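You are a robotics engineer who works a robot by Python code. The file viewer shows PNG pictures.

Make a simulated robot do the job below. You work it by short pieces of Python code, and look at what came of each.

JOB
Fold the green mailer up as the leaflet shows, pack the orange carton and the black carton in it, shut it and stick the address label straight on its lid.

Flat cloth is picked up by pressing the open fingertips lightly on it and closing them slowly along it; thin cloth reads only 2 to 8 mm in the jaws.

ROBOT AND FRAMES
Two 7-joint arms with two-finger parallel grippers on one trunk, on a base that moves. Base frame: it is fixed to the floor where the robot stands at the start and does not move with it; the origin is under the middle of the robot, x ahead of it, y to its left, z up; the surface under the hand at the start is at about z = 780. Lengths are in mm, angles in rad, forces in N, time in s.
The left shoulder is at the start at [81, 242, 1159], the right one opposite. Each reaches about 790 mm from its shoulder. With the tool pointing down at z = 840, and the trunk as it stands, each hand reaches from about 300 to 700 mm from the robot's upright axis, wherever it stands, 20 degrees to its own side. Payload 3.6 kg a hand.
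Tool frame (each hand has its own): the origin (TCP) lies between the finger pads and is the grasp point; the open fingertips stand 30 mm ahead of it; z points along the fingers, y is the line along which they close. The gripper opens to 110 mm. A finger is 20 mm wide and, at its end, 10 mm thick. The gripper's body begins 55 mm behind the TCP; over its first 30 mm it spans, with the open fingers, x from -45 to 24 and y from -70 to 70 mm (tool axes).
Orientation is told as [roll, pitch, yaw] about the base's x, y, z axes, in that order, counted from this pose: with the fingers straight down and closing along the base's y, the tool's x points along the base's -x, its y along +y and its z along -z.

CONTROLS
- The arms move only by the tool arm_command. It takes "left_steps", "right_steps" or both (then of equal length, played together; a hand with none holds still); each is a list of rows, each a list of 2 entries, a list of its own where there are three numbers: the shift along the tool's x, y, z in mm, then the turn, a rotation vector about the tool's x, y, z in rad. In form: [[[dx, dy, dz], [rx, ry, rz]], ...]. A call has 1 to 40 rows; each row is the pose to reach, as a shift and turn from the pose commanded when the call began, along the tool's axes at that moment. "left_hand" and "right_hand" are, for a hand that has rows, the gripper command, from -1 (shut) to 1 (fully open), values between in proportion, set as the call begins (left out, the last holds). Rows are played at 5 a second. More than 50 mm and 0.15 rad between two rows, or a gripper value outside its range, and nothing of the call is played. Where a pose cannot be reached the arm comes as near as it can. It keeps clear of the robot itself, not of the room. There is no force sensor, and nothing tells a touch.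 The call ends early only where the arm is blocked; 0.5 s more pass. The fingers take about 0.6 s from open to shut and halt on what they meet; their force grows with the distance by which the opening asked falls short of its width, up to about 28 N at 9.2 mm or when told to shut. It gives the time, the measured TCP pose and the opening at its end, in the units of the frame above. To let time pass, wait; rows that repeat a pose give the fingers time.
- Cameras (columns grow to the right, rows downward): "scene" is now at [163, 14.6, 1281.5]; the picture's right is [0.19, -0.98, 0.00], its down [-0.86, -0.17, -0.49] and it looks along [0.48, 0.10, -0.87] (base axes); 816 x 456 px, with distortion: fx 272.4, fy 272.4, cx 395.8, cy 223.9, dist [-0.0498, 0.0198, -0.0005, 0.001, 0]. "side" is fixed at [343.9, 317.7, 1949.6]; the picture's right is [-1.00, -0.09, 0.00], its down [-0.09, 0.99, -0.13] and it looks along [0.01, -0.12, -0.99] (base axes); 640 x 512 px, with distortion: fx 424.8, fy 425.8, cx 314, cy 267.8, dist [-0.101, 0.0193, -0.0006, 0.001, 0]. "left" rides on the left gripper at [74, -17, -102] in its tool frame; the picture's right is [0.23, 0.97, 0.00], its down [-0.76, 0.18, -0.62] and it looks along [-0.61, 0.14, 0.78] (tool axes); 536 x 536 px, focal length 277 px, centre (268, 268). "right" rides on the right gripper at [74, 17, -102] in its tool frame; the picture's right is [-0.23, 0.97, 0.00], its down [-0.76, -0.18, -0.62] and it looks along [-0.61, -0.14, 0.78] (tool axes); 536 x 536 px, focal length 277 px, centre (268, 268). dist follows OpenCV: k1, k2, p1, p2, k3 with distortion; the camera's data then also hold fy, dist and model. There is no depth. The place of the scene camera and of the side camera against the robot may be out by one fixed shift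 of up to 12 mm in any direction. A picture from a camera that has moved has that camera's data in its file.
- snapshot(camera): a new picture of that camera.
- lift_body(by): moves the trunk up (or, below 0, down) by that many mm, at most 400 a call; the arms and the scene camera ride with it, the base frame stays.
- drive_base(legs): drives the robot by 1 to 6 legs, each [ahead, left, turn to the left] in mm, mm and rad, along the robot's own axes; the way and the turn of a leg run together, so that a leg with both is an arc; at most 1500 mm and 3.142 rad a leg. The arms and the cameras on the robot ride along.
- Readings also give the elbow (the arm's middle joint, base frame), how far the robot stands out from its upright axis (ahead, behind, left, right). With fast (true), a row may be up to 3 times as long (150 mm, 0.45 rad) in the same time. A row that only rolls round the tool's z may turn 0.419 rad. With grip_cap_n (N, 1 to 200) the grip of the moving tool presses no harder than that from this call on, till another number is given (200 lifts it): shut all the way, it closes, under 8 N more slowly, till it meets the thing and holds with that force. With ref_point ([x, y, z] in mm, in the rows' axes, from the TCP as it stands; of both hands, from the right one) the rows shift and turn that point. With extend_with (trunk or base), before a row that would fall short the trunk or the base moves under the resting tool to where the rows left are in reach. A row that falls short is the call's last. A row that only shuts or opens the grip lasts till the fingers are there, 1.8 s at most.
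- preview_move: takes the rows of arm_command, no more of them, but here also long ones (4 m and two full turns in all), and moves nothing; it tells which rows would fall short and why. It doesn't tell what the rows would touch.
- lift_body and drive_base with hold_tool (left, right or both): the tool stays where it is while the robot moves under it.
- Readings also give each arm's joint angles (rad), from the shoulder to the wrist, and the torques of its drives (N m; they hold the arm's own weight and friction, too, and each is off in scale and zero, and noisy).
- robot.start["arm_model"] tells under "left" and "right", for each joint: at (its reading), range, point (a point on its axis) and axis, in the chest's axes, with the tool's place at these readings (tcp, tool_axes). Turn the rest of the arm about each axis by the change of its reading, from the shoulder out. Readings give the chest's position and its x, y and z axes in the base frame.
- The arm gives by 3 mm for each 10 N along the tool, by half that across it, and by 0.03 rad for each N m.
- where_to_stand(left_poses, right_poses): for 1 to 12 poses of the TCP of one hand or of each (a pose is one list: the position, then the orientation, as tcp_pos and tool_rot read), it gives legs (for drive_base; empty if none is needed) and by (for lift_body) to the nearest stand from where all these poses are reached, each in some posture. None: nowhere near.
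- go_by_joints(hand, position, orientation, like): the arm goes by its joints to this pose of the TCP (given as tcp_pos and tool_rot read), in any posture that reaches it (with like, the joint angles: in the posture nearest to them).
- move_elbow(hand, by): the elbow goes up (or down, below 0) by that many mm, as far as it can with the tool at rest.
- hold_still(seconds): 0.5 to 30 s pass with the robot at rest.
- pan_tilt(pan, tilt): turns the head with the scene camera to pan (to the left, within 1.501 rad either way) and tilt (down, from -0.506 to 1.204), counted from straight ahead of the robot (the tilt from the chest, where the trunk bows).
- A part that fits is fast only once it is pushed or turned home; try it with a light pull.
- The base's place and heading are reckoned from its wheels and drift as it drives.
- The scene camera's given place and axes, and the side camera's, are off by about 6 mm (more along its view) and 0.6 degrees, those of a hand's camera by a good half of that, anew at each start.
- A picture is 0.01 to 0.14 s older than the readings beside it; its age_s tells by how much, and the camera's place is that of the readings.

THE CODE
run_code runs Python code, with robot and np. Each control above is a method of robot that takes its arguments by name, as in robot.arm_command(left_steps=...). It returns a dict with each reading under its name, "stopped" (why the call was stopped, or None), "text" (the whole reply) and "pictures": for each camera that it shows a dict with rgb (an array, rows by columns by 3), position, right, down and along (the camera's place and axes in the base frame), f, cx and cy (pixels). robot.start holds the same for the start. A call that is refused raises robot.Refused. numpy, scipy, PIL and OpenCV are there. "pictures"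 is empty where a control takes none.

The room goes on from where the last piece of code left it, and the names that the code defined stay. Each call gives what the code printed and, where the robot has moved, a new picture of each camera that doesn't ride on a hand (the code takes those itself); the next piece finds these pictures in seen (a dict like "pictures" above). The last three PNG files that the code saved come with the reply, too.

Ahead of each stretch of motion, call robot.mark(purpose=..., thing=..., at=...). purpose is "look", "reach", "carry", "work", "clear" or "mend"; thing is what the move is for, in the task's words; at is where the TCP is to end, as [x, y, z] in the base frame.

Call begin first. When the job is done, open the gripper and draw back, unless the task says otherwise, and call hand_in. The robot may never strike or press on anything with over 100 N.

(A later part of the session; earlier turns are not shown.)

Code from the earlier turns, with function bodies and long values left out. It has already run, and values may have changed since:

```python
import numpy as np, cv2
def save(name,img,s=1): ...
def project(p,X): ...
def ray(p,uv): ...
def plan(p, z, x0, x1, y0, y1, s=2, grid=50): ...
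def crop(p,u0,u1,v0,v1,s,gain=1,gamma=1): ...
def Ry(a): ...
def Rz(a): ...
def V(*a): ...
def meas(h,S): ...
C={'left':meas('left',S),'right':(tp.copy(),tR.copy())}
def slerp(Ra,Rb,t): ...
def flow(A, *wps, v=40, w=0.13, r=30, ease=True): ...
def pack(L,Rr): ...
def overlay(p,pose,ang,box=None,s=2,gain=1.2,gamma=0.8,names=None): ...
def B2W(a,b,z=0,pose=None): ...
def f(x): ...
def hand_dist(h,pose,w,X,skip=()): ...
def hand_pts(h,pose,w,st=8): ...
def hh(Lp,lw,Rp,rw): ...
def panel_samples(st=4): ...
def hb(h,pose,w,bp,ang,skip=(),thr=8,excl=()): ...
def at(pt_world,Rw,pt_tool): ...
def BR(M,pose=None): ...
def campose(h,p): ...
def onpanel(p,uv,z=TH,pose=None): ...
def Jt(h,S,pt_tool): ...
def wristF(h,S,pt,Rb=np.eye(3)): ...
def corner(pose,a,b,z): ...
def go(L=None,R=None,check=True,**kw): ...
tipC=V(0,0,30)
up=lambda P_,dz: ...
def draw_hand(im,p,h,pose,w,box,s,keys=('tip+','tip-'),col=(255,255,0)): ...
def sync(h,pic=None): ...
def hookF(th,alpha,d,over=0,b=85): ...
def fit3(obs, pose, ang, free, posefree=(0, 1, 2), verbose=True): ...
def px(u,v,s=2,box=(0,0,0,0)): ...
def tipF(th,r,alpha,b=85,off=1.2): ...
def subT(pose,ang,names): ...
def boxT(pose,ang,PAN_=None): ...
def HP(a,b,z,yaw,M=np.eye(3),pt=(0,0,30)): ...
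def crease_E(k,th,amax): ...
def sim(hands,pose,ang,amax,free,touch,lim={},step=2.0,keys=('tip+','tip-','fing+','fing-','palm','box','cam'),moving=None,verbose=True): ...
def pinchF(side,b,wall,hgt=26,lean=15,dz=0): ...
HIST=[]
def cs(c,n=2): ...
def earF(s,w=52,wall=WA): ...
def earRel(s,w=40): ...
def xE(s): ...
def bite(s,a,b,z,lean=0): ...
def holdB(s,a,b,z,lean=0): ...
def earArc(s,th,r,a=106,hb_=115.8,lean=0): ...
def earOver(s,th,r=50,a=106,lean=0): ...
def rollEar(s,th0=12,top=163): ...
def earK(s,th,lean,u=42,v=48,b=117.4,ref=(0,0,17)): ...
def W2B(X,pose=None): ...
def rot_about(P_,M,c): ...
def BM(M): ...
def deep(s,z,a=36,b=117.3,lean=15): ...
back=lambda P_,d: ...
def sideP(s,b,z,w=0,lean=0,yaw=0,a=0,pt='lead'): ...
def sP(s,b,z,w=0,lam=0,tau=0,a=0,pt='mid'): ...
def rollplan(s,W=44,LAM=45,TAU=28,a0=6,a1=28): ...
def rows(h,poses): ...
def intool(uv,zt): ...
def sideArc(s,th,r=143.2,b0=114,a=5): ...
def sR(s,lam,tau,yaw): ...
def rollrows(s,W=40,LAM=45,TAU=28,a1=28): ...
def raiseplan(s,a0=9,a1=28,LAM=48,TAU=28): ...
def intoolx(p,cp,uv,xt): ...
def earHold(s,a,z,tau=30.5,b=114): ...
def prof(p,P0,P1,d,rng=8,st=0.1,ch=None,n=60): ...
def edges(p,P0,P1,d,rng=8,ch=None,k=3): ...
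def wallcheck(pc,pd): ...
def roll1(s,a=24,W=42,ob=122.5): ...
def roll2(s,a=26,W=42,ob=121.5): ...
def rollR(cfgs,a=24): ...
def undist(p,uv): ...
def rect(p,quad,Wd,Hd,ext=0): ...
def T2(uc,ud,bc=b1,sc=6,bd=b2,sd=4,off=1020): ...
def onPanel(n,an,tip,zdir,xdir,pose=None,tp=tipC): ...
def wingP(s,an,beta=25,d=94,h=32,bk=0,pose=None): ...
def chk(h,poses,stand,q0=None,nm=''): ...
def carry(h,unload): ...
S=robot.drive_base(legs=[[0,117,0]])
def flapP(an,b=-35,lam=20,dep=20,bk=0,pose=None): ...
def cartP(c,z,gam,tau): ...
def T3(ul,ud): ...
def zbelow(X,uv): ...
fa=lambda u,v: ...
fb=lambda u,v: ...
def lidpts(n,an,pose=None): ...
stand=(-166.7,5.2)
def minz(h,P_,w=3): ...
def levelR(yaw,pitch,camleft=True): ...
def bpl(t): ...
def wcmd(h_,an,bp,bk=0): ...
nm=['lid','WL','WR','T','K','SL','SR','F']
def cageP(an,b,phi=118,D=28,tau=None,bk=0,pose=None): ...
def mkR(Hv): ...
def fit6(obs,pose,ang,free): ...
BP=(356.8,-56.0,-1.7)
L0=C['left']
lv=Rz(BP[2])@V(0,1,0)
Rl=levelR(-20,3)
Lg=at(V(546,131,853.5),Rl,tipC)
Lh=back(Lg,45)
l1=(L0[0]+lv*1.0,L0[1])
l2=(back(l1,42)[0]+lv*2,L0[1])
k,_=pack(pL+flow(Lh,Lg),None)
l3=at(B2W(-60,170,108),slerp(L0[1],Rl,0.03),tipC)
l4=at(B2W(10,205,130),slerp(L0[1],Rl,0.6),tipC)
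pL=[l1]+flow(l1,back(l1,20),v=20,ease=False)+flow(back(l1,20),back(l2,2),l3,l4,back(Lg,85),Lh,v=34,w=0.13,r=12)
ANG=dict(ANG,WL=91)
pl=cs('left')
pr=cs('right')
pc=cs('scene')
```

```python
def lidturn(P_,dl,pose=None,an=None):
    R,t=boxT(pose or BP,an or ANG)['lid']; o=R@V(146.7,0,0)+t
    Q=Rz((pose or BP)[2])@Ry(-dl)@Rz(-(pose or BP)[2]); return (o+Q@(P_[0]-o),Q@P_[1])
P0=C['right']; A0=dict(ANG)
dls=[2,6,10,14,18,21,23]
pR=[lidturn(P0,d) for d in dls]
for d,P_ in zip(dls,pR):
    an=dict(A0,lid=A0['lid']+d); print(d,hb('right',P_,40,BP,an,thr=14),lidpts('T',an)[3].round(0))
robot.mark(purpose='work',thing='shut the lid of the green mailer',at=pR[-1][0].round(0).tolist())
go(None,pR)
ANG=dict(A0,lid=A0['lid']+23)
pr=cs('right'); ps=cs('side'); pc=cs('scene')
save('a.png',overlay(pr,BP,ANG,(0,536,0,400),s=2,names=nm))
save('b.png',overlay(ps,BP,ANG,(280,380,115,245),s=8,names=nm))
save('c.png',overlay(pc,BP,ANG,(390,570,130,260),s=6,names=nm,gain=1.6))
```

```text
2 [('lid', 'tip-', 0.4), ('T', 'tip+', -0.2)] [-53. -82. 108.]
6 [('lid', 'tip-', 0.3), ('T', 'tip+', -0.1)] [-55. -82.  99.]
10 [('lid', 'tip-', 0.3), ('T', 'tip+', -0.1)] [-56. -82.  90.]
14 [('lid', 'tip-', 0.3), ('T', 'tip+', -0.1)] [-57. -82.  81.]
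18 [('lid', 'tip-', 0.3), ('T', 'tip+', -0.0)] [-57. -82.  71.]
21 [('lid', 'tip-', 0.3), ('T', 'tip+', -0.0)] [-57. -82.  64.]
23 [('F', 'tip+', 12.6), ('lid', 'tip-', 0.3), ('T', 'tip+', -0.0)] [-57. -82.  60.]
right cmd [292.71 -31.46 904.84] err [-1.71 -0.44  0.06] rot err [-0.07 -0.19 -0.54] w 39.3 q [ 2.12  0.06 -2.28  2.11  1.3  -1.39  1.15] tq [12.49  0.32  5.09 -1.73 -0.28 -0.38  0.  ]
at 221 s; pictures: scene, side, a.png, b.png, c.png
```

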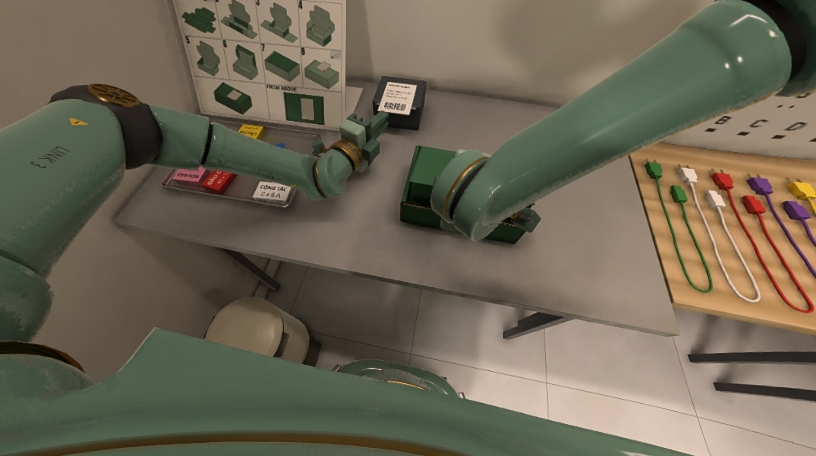

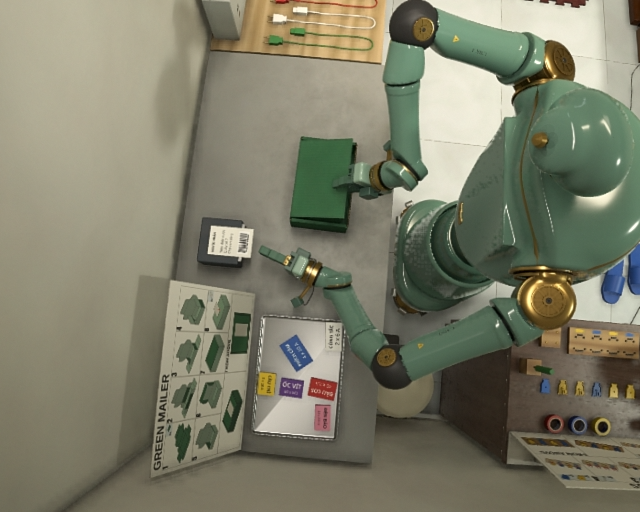

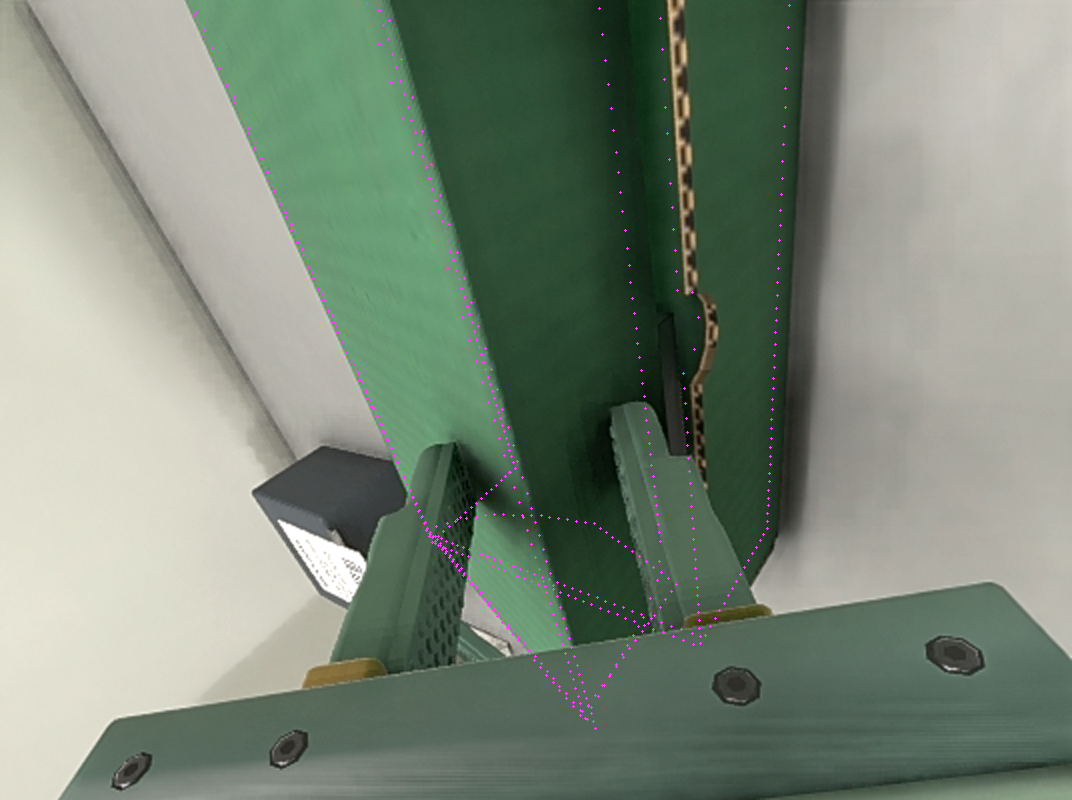

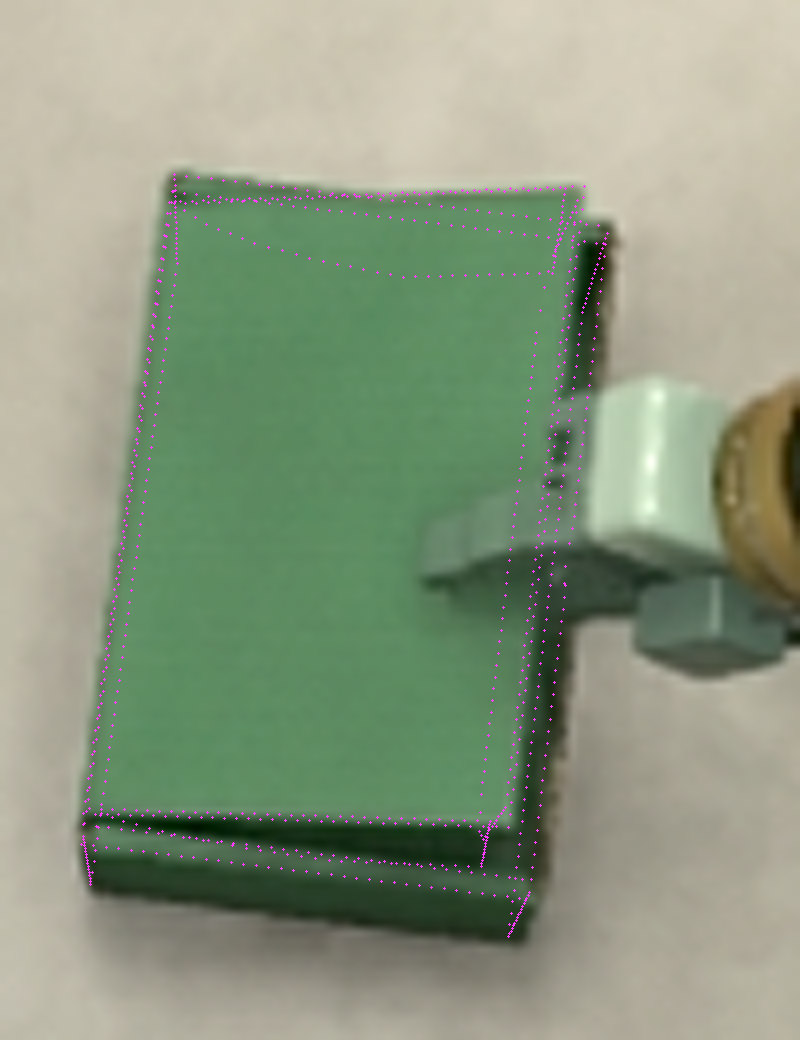

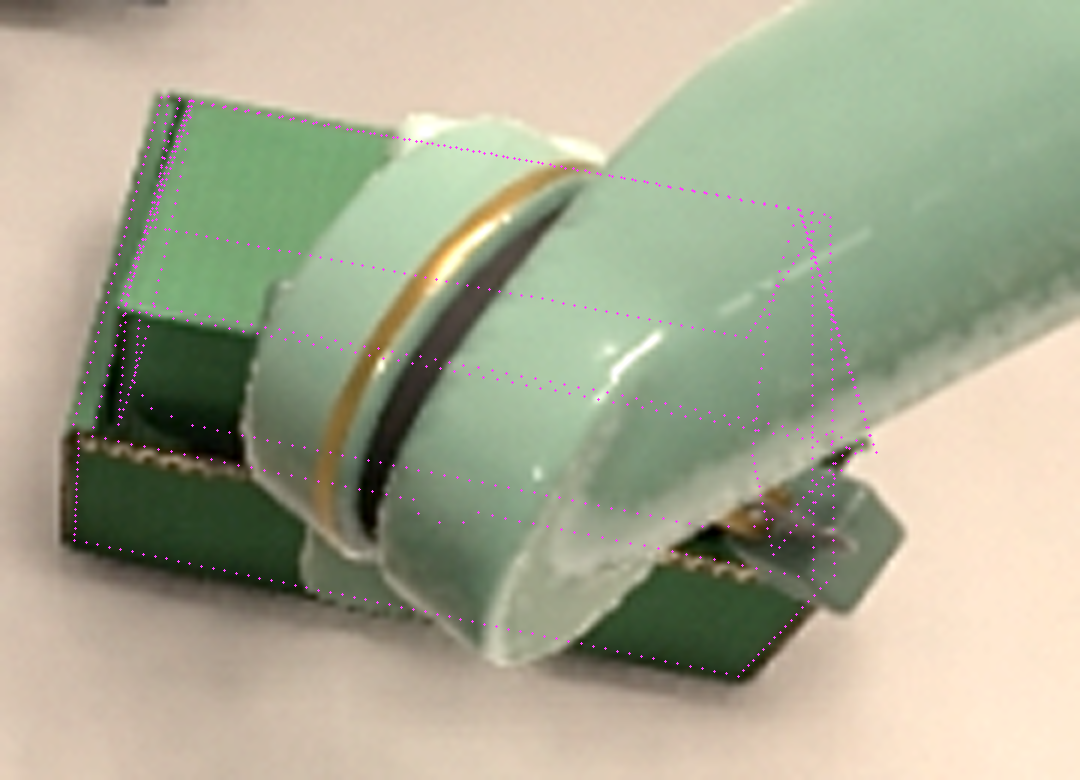

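```python
mR=meas('right',S)
yR=np.sign(mR[1][:,1]@V(1,0,0)); tpR=V(0,yR*23,30)       # inner edge of the rear fingertip at w=46
R_,t_=boxT(BP,ANG)['lid']; cpt=mR[0]+mR[1]@V(0,yR*19.6,30); loc=R_.T@(cpt-t_); print('contact on lid',loc, 'e',180-ANG['K']-ANG['lid'])
eR=mR[0]-C['right'][0]
def pressP(e,tau,d=None):
    an=dict(ANG,lid=180-ANG['K']-e); R_,t_=boxT(BP,an)['lid']
    P_=at(R_@V(loc[0],loc[1],-2.7)+t_,BR(Ry(-tau)@Rz(90)),tpR); return (P_[0]-V(-1,-0.8,0),P_[1]),an
seq=[(20.3,32),(19,24.5),(16.5,17),(13,10),(9,5),(5.5,3),(2.5,3),(0.3,3),(-1.2,3),(-1.7,3)]
pR=[]
for e,tau in seq:
    P_,an=pressP(e,tau); pR.append(P_); print(e,tau,hb('right',P_,46,BP,dict(an,T=90+0.62*max(e,0)),thr=7))
robot.mark(purpose='work',thing='press the lid of the green mailer home',at=pR[-1][0].round(0).tolist())
go(None,pR,rw=46)
ANG=dict(ANG,lid=180-ANG['K'],T=90,WL=90,WR=90)
pr=cs('right'); ps=cs('side'); pc=cs('scene')
save('a.png',overlay(pr,BP,ANG,(0,536,0,400),s=2,names=['lid','SL','SR','F']))
save('b.png',crop(ps,280,380,115,245,8,1.2,0.8))
save('c.png',crop(pc,390,570,130,260,6,1.7,0.8))
```

```text
contact on lid [260.66  22.13  -2.21] e 20.5
20.3 32 [('lid', 'tip-', 0.5), ('T', 'tip+', 0.2)]
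19 24.5 [('lid', 'tip-', 0.5), ('T', 'tip+', 3.8)]
16.5 17 [('lid', 'tip-', 0.5), ('T', 'tip+', 6.8)]
13 10 [('lid', 'tip-', 0.4)]
9 5 [('lid', 'tip-', 0.3)]
5.5 3 [('lid', 'tip-', 0.3)]
2.5 3 [('lid', 'tip-', 0.2)]
0.3 3 [('F', 'tip+', 6.4), ('lid', 'tip-', 0.1)]
-1.2 3 [('F', 'tip+', 6.4), ('lid', 'tip-', 0.1)]
-1.7 3 [('F', 'tip+', 6.4), ('lid', 'tip-', 0.1)]
right cmd [293.94 -31.16 879.56] err [-1.04 -2.04 -0.16] rot err [ 0.05 -0.15 -0.29] w 46.2 q [ 1.99  0.2  -2.15  1.75  2.   -1.19  0.27] tq [14.1  -0.37  5.21 -2.   -0.04 -0.08 -0.01]
at 224 s; pictures: scene, side, a.png, b.png, c.png
```

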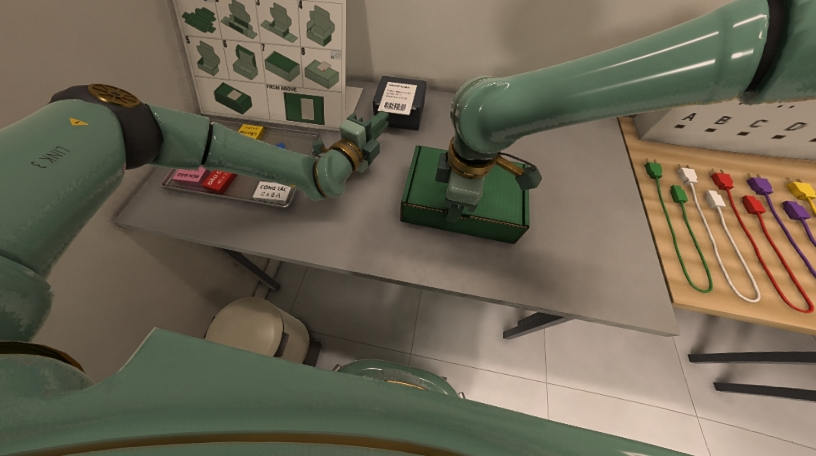

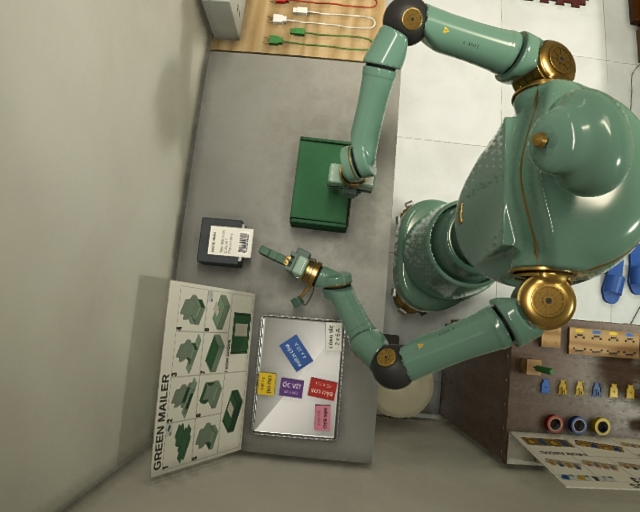

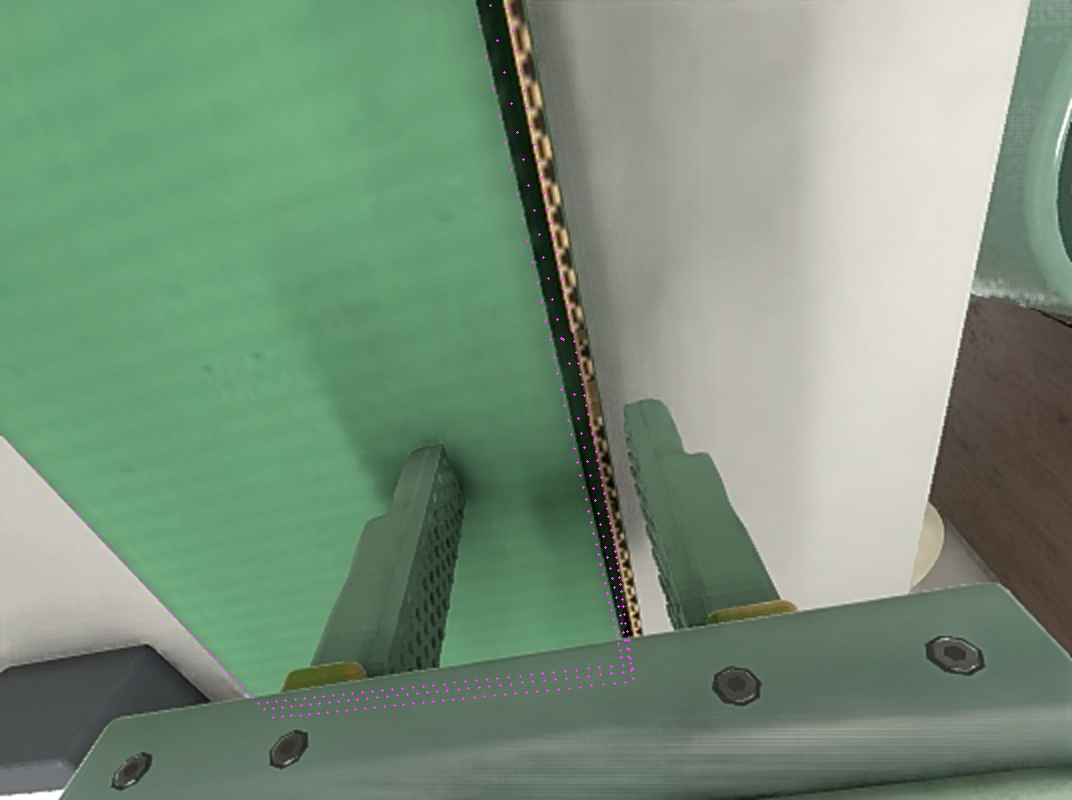

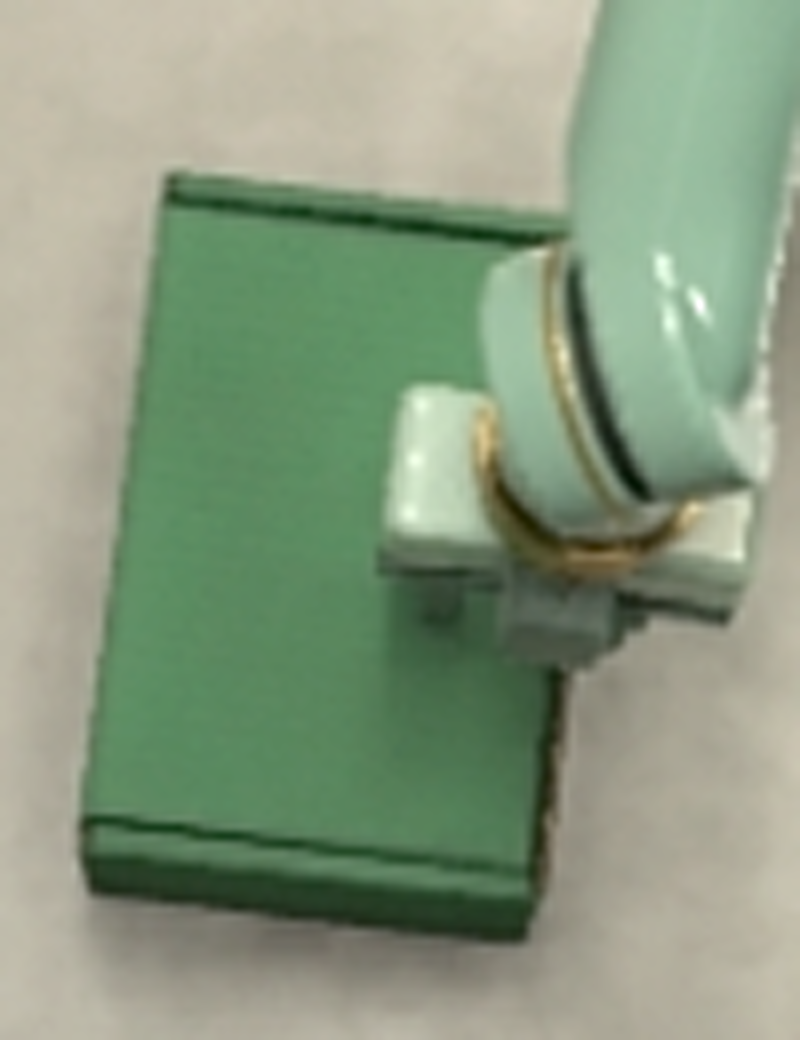

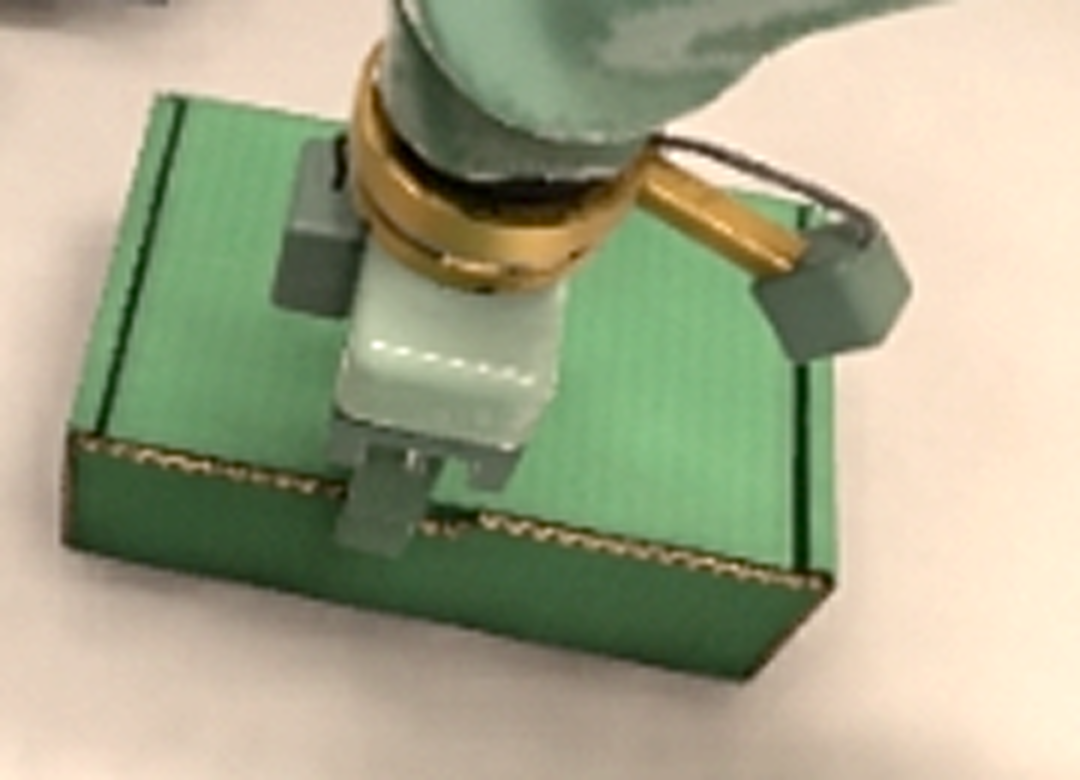

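```python
pl=cs('left',4); print(pl['position'])
bx=(220,330,0,270); im=crop(pl,*bx,4,1.0,1.3)
LC=np.array([(525.4,92.4),(525.8,168.4),(640.3,170.4),(642.1,92.7)])
im2=im.copy()
for z,col in ((850,(255,0,0)),(853.5,(0,160,0)),(857,(0,0,255))):
    for a,b in ((0,1),(1,2)):
        X=np.c_[np.linspace(LC[a],LC[b],12),np.full(12,z)]
        for u,v in (project(pl,X)-[bx[0],bx[2]]+0.5)*4-0.5: cv2.circle(im2,(int(round(u)),int(round(v))),2,col,-1)
g=pl['rgb'][0:270,220:330].astype(float).mean(2); g=np.clip((g-170)*3.2,0,255); im3=cv2.resize(np.dstack([g]*3).astype(np.uint8),None,fx=4,fy=4,interpolation=cv2.INTER_CUBIC)
save('a.png',np.hstack([im,im2,im3]))
ps=cs('side',4); save('b.png',plan(ps,853.5,490,680,50,210,s=5,grid=20))
```

```text
[405.52 259.01 850.81]
at 224 s; pictures: a.png, b.png
```

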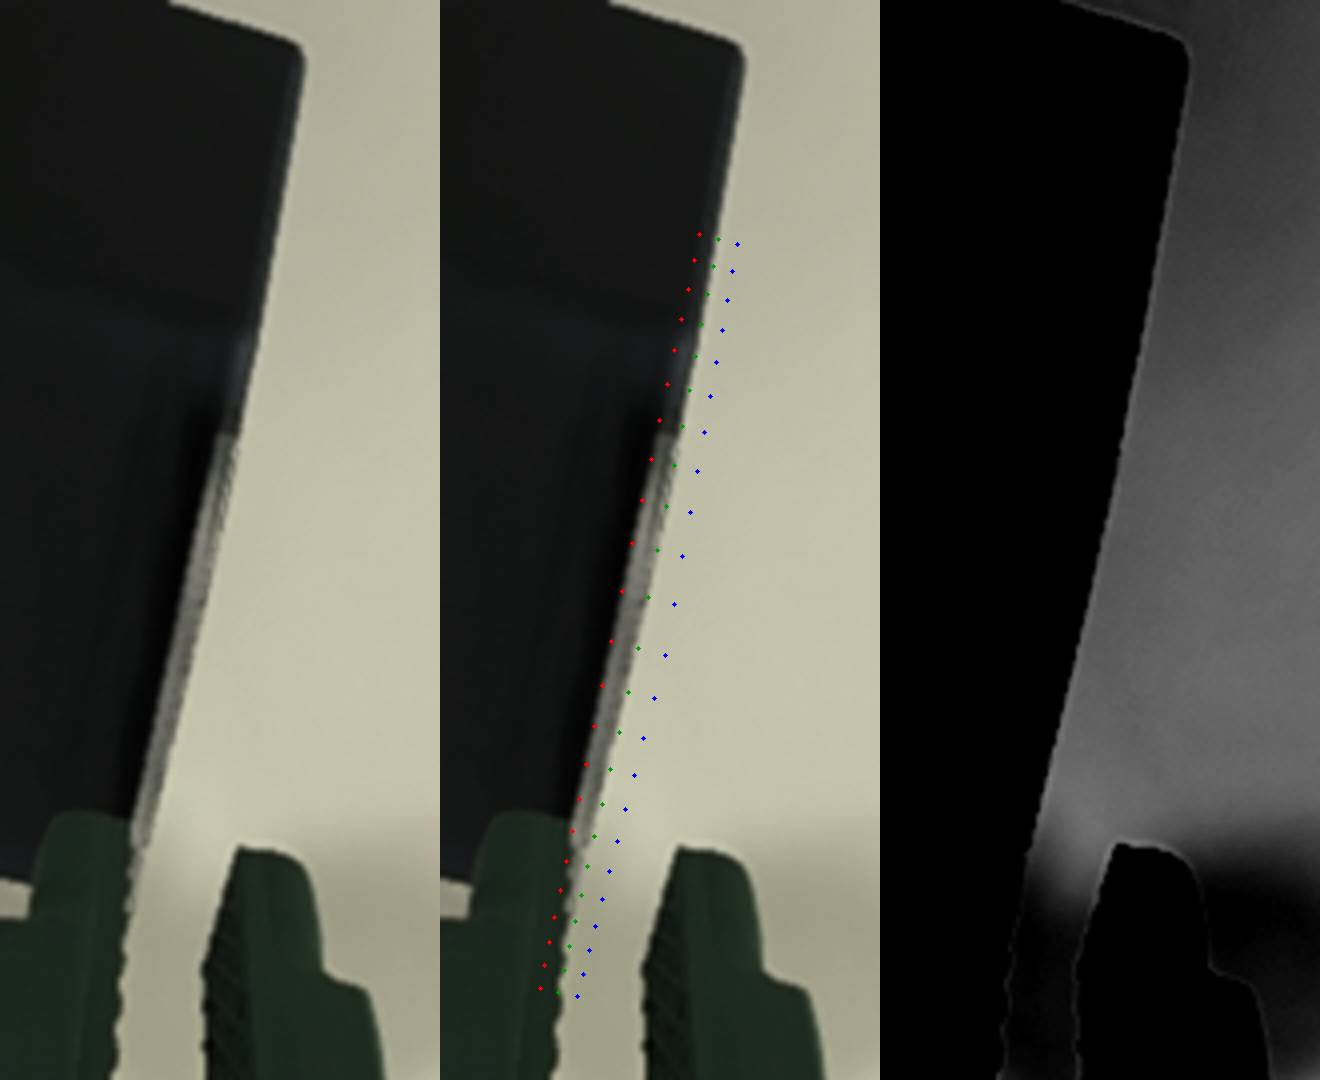

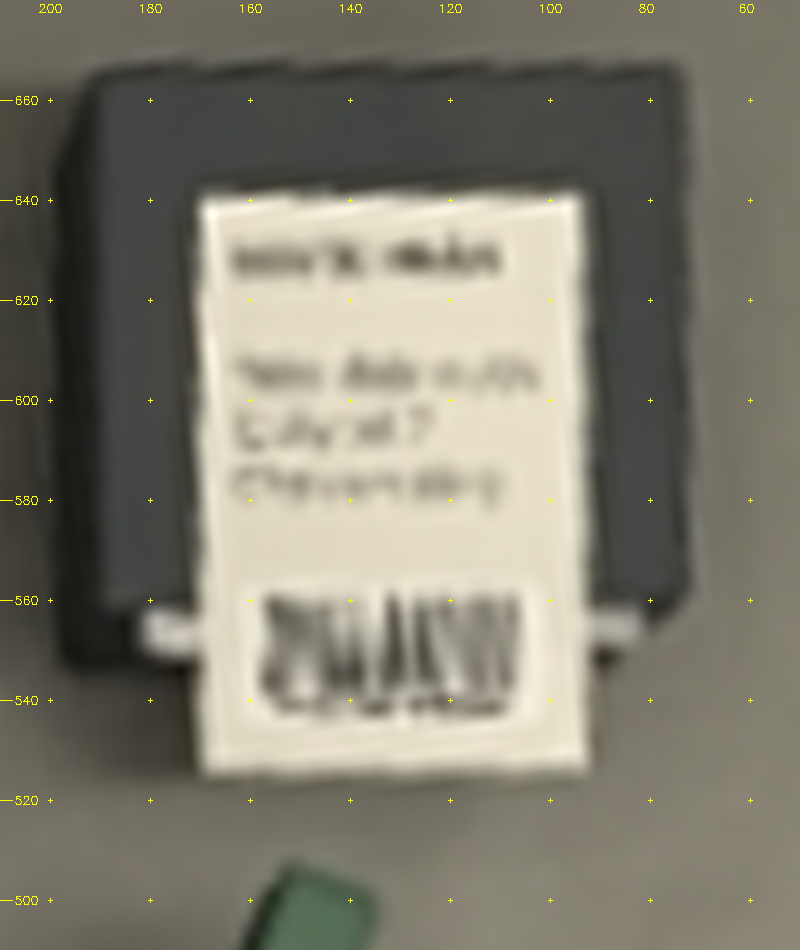

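```python
d=ray(pl,(277,109)); 
for y in (178,182): print('bar end',(pl['position']+d*(y-pl['position'][1])/d[1]).round(1))
Rl=levelR(-20,1)
Lg=at(V(543.0,131,853.0),Rl,tipC)
eL=meas('left',S)[0]-C['left'][0]; print(eL)
Lgc=(Lg[0]-V(-1.0,-0.4,1.6),Rl)
Wt=at(B2W(38,-82,77+48),BR(np.eye(3)),tipC)
pR=flow(C['right'],up(C['right'],30),Wt,v=22,w=0.14,r=16)
pL=flow(C['left'],Lgc,v=14); pL=[C['left']]*(len(pR)-len(pL))+pL
print(len(pR))
robot.mark(purpose='reach',thing='address label',at=Lg[0].round(0).tolist())
go(pL,pR,lw=20,rw=40)
print(meas('left',S)[0]-Lg[0])
pl=cs('left',3); pr=cs('right'); ps=cs('side',3); pc=cs('scene',3)
save('a.png',crop(pl,180,380,60,330,4,1.0,1.1))
save('b.png',overlay(pr,BP,ANG,(0,536,0,400),s=2,names=['lid','SL','SR','F']))
save('c.png',crop(pc,340,570,70,260,5,1.7,0.8))
```

```text
bar end [557.7 178.  851.9]
bar end [550.1 182.  851.9]
[-1.52 -0.62  2.07]
13
left cmd [515.81 141.66 851.92] err [-0.11  1.54  1.18] rot err [ 0.1   0.11 -0.18] w 20.5 q [ 1.43  0.45 -2.12  1.26 -0.61 -1.03  1.29] tq [17.59  1.24  4.08  0.15 -0.22 -0.85 -0.06]
right cmd [ 392.35 -139.09  935.  ] err [ 0.05 -2.51 -1.6 ] rot err [-0.34  0.01 -0.19] w 40.0 q [ 2.05  0.38 -2.18  1.45  2.33 -1.36  1.32] tq [17.41 -0.59  6.   -2.64 -0.04  0.    0.  ]
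[ 0.89  1.94 -0.42]
at 227 s; pictures: scene, side, a.png, b.png, c.png
```

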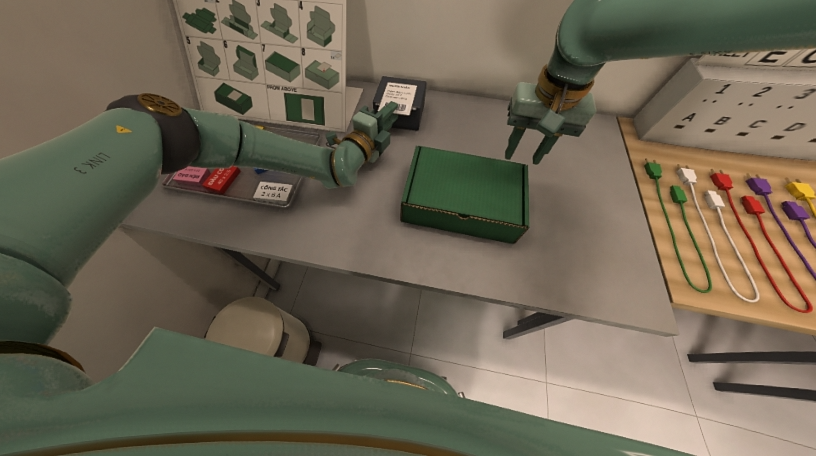

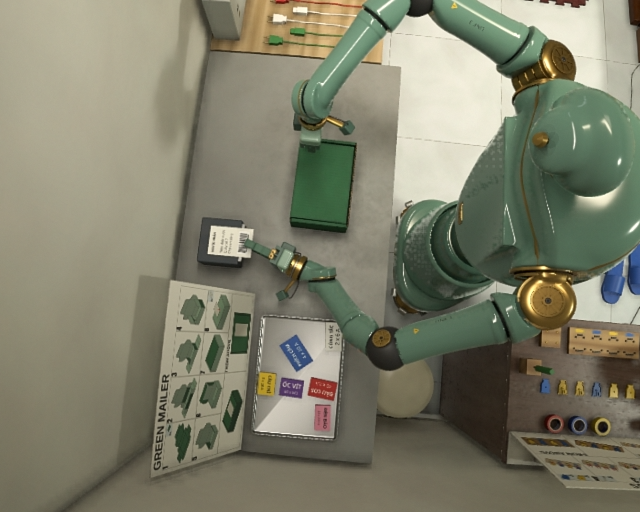

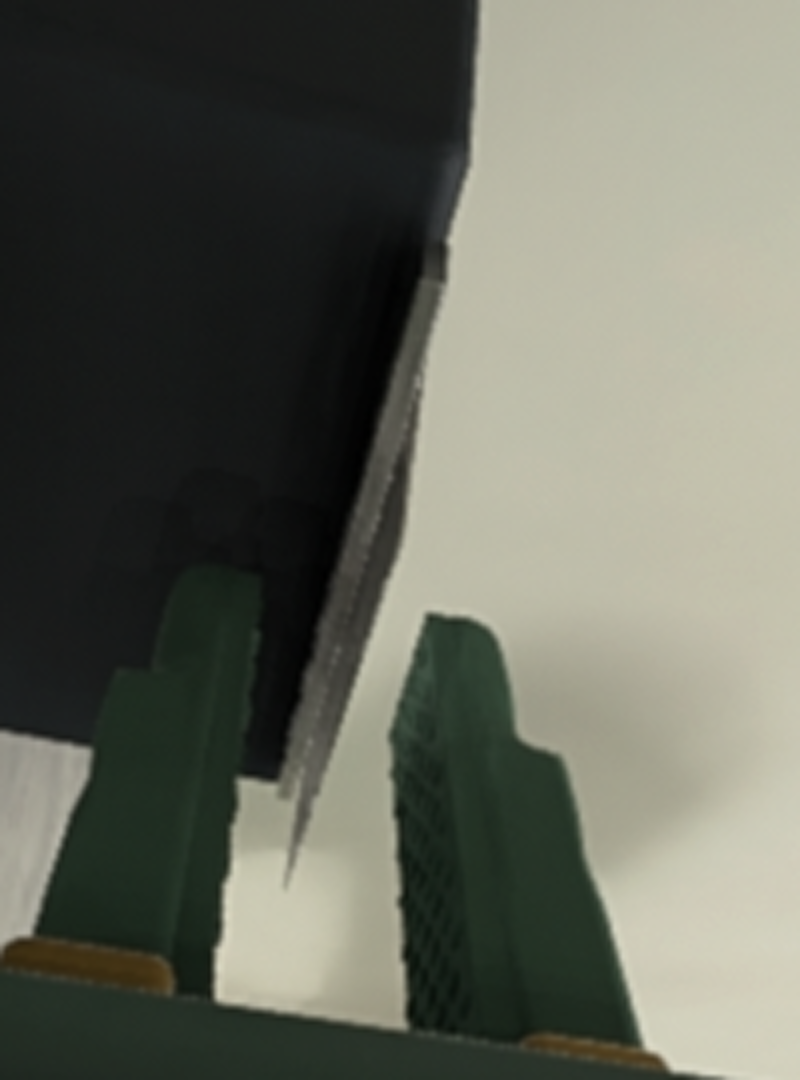

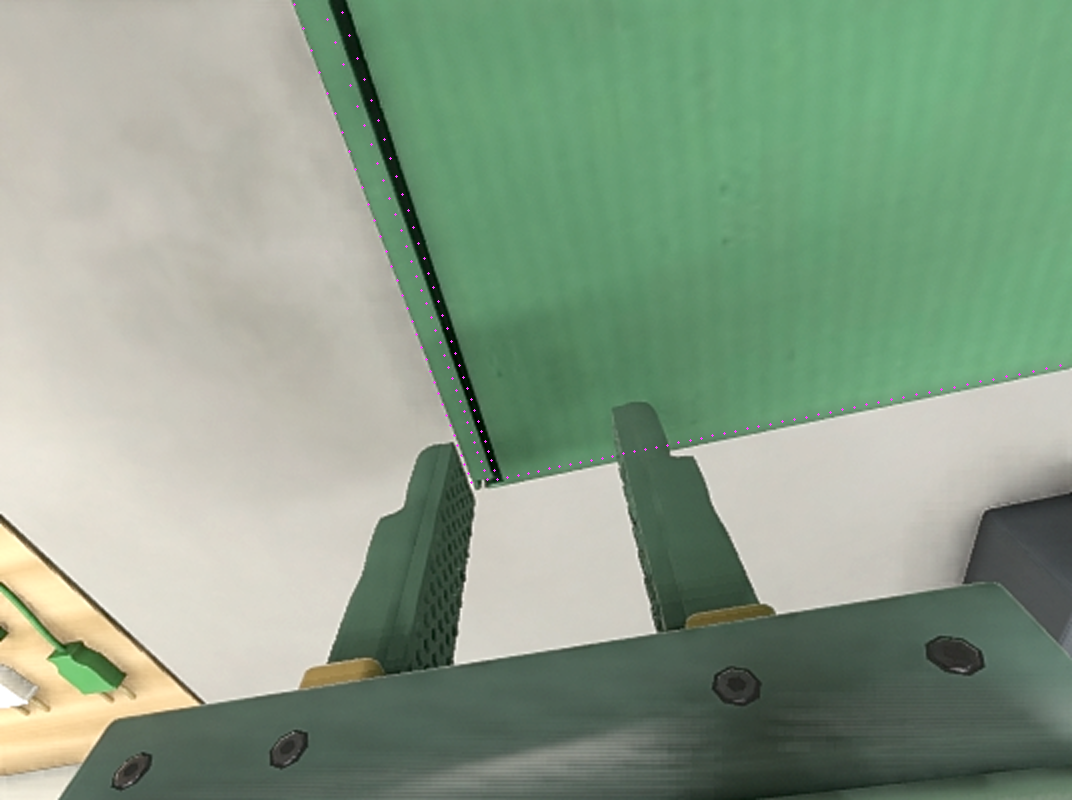

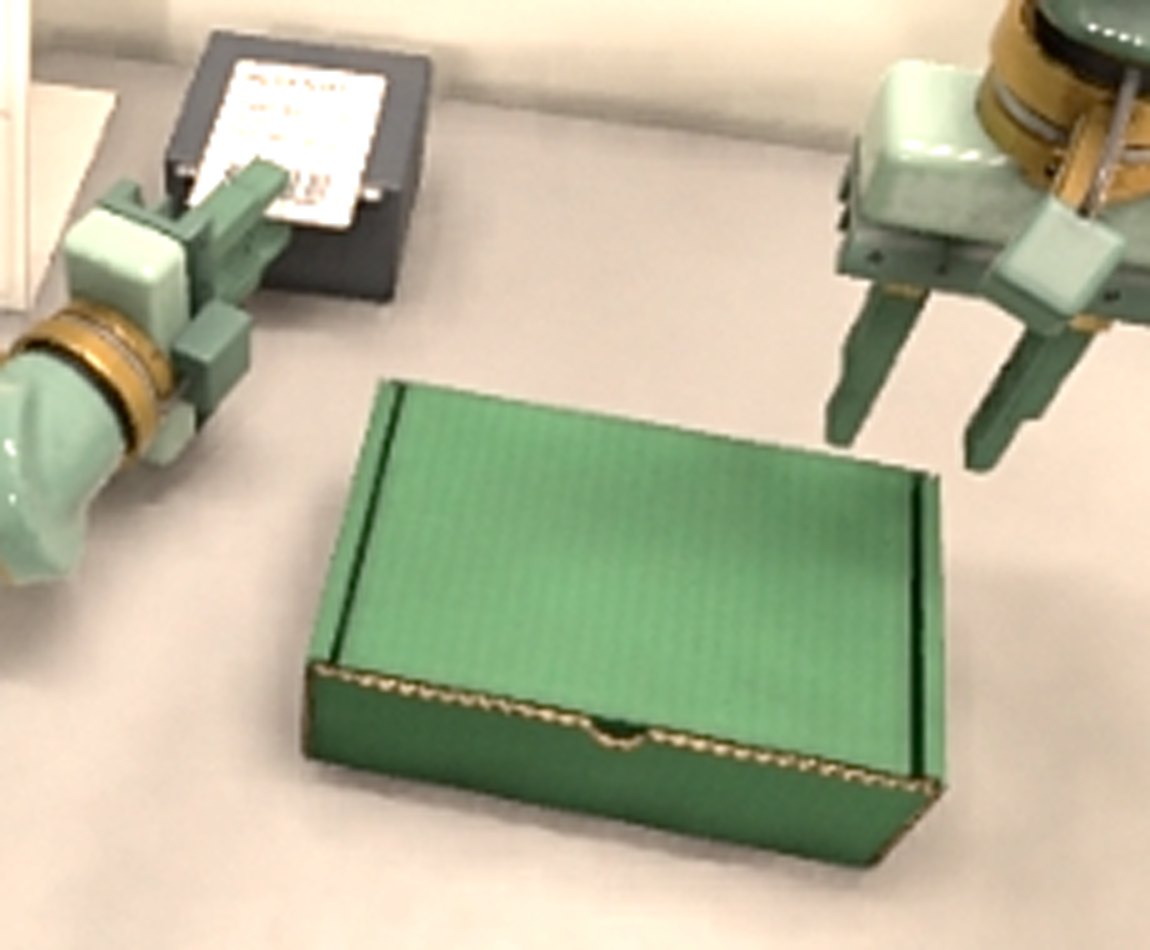

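```python
b_=(180,380,60,330)
for uv,xy in (((404,545),(525.8,168.4)),((287,890),(525.4,92.4))):
    d=ray(pl,px(*uv,4,b_)); o=pl['position']; t=((V(*xy,0)-o)[:2]@d[:2])/(d[:2]@d[:2]); print((o+t*d).round(1))
m=meas('left',S); print('tip',m[0]+m[1]@tipC)
# leaflet: top view panel, from the left camera picture taken while folding the wings
Ls=[(t,p) for t,c,p in HIST if c=='left' and 203<t<207]
print([t for t,_ in Ls])
save('a.png',crop(Ls[0][1],400,536,190,340,7,1.0,1.0))
save('b.png',crop(Ls[-1][1],420,536,140,250,8,1.0,1.0))
save('c.png',plan(ps,856,250,460,-200,90,s=4,grid=0))
```

```text
[527.5 170.2 855.2]
[529.3  94.5 855. ]
tip [543.85 132.85 852.51]
[203.6, 205.9]
at 227 s; pictures: a.png, b.png, c.png
```

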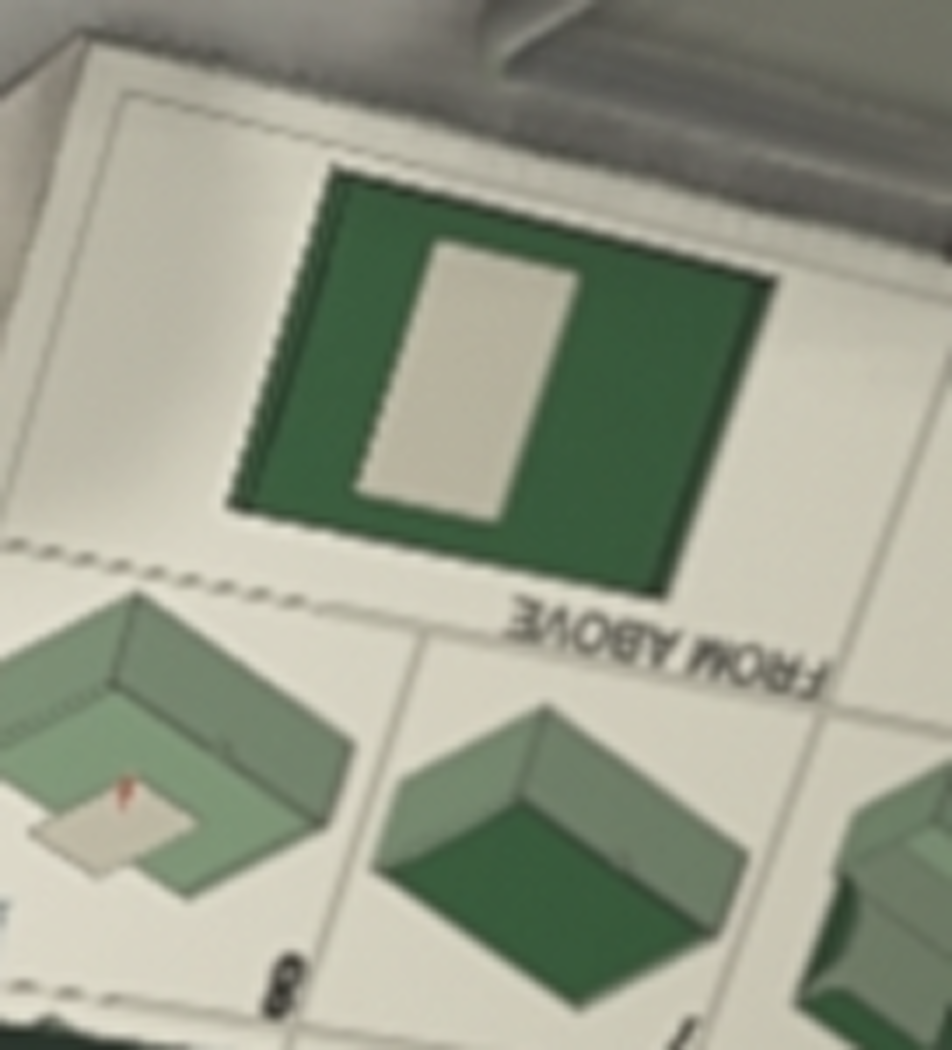

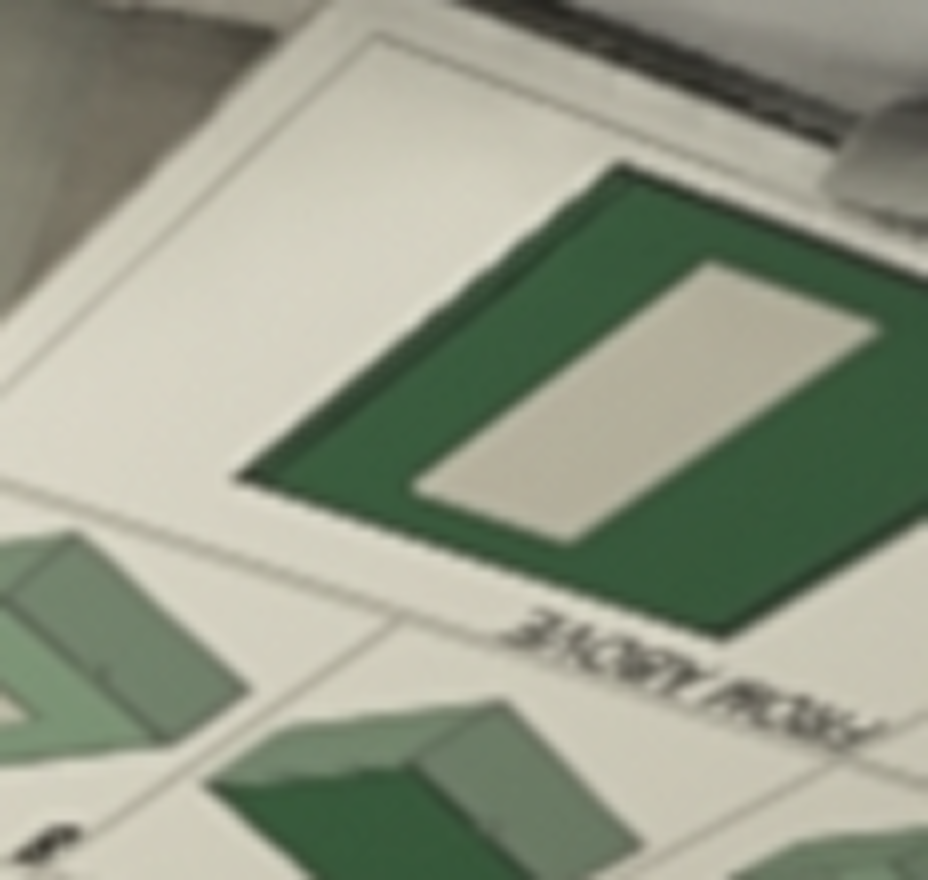

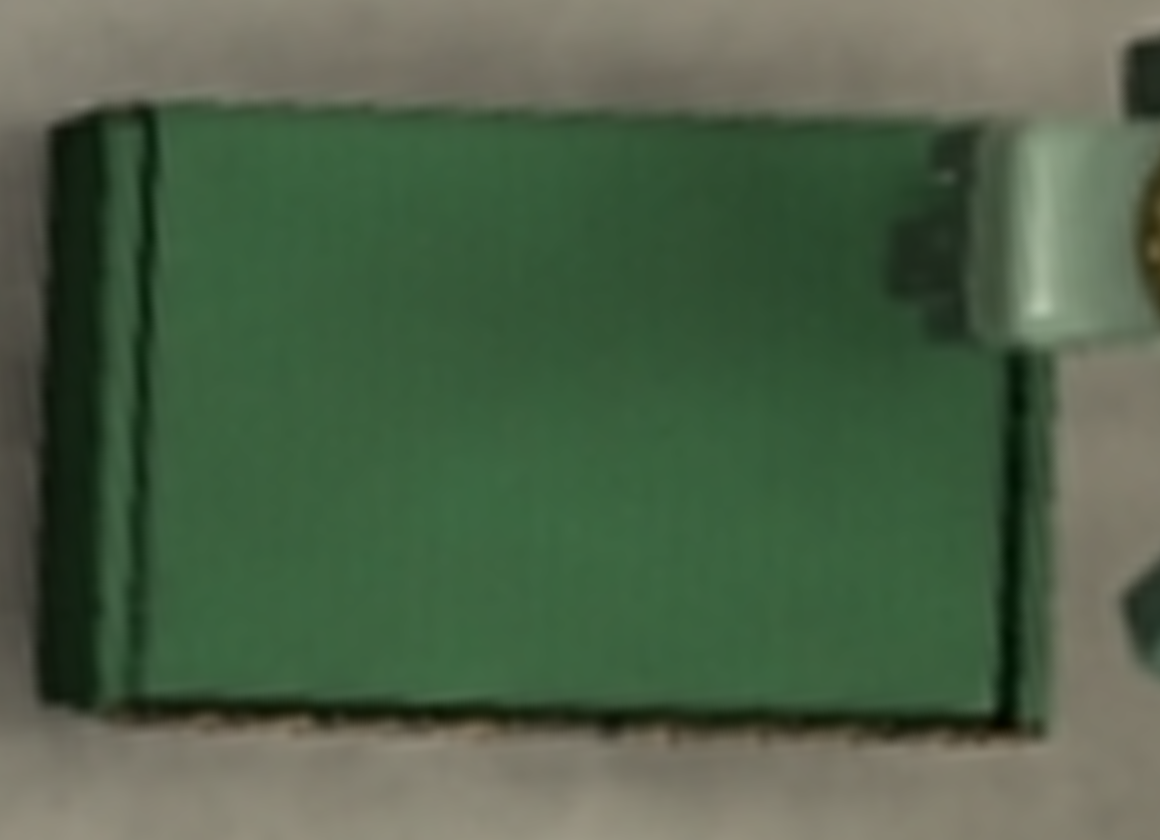

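```python
src=np.float32([(333,166),(780,279),(665,602),(226,508)]); dst=np.float32([(-77.9,-118.3),(-77.9,118.3),(77.9,118.3),(77.9,-118.3)])
Hm=cv2.getPerspectiveTransform(src,dst)
lab=cv2.perspectiveTransform(np.float32([[(437,238),(581,274),(499,523),(355,490)]]),Hm)[0]; print(lab.round(1),lab.mean(0))
# lid edges in the side picture
zl_=856
def E(P0,P1,d,rng=7,k=3): return edges(ps,B2W(*P0,zl_-780),B2W(*P1,zl_-780),Rz(BP[2])@V(*d,0),rng,k=k)
for b0,b1 in ((100,60),(40,0),(-20,-70)): print('rear',b0,b1,E((76.6,b0),(76.6,b1),(1,0)),'front',E((-76,b0),(-76,b1),(1,0),9))
for a0,a1 in ((60,20),(-20,-60)): print('left',a0,a1,E((a0,110),(a1,110),(0,1),12,4))
print('right',E((0,-110),(-60,-110),(0,1),12,4))
for nm_,P0,P1,d in (('near',(525.5,97),(525.5,115),(1,0)),('far',(641,100),(641,162),(1,0)),('left1',(565,169.5),(600,169.5),(0,1)),('left2',(600,169.5),(635,169.5),(0,1)),('right1',(565,92.5),(600,92.5),(0,1)),('right2',(600,92.5),(635,92.5),(0,1)),('far1',(641,97),(641,125),(1,0)),('far2',(641,137),(641,165),(1,0))):
    print(nm_,edges(ps,V(*P0,855),V(*P1,855),V(*d,0),6,k=1))
```

```text
[[-58.9 -58.2]
 [-58.8  17.6]
 [ 58.3  18.7]
 [ 57.6 -58.4]] [ -0.42 -20.05]
rear 100 60 [(-5.5, -2.5), (-1.4, 13.6), (2.6, -1.5)] front [(-2.5, -19.9), (2.0, 16.6), (6.3, -0.8)]
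rear 40 0 [(-5.3, -2.4), (-1.2, 11.4), (6.3, 1.0)] front [(-2.2, -19.9), (2.5, 17.7), (6.4, -0.9)]
rear -20 -70 [(-5.5, -1.9), (-0.9, 12.3), (6.6, 0.4)] front [(-2.0, -15.9), (3.3, 13.5), (8.3, -0.0)]
left 60 20 [(-4.8, 1.7), (-1.2, -19.1), (2.5, 18.4), (11.0, -11.1)]
left -20 -60 [(-8.2, -0.1), (-1.7, -10.5), (2.6, 12.9), (9.7, -11.3)]
right [(-7.8, -12.7), (-0.3, -14.4), (4.6, 16.1), (11.4, 0.6)]
near [(0.8, 24.3)]
far [(-0.6, -47.3)]
left1 [(0.7, -43.5)]
left2 [(0.7, -49.3)]
right1 [(0.6, 36.0)]
right2 [(1.3, 36.6)]
far1 [(-0.7, -45.7)]
far2 [(-0.7, -50.9)]
at 227 s; pictures: none, as the robot has not moved
```

```python
P_=up(C['left'],2.4)
go([P_,P_,P_],None,lw=0,grip_cap_n=200)
mLab=meas('left',S); print(mLab[0]+mLab[1]@tipC,S['left_width'])
pl=cs('left',3); ps=cs('side',3)
save('a.png',crop(pl,180,380,60,330,4,1.0,1.1)); save('b.png',plan(ps,855,490,680,50,210,s=5,grid=20))
```

```text
left cmd [515.81 141.66 854.32] err [-0.61  1.24  2.38] rot err [-0.06 -0.32 -0.18] w 0.0 q [ 1.43  0.46 -2.12  1.27 -0.62 -1.04  1.29] tq [17.11  1.44  3.4  -0.88 -0.24 -0.82 -0.08]
[543.36 132.55 856.35] 0.0
at 227 s; pictures: scene, side, a.png, b.png
```

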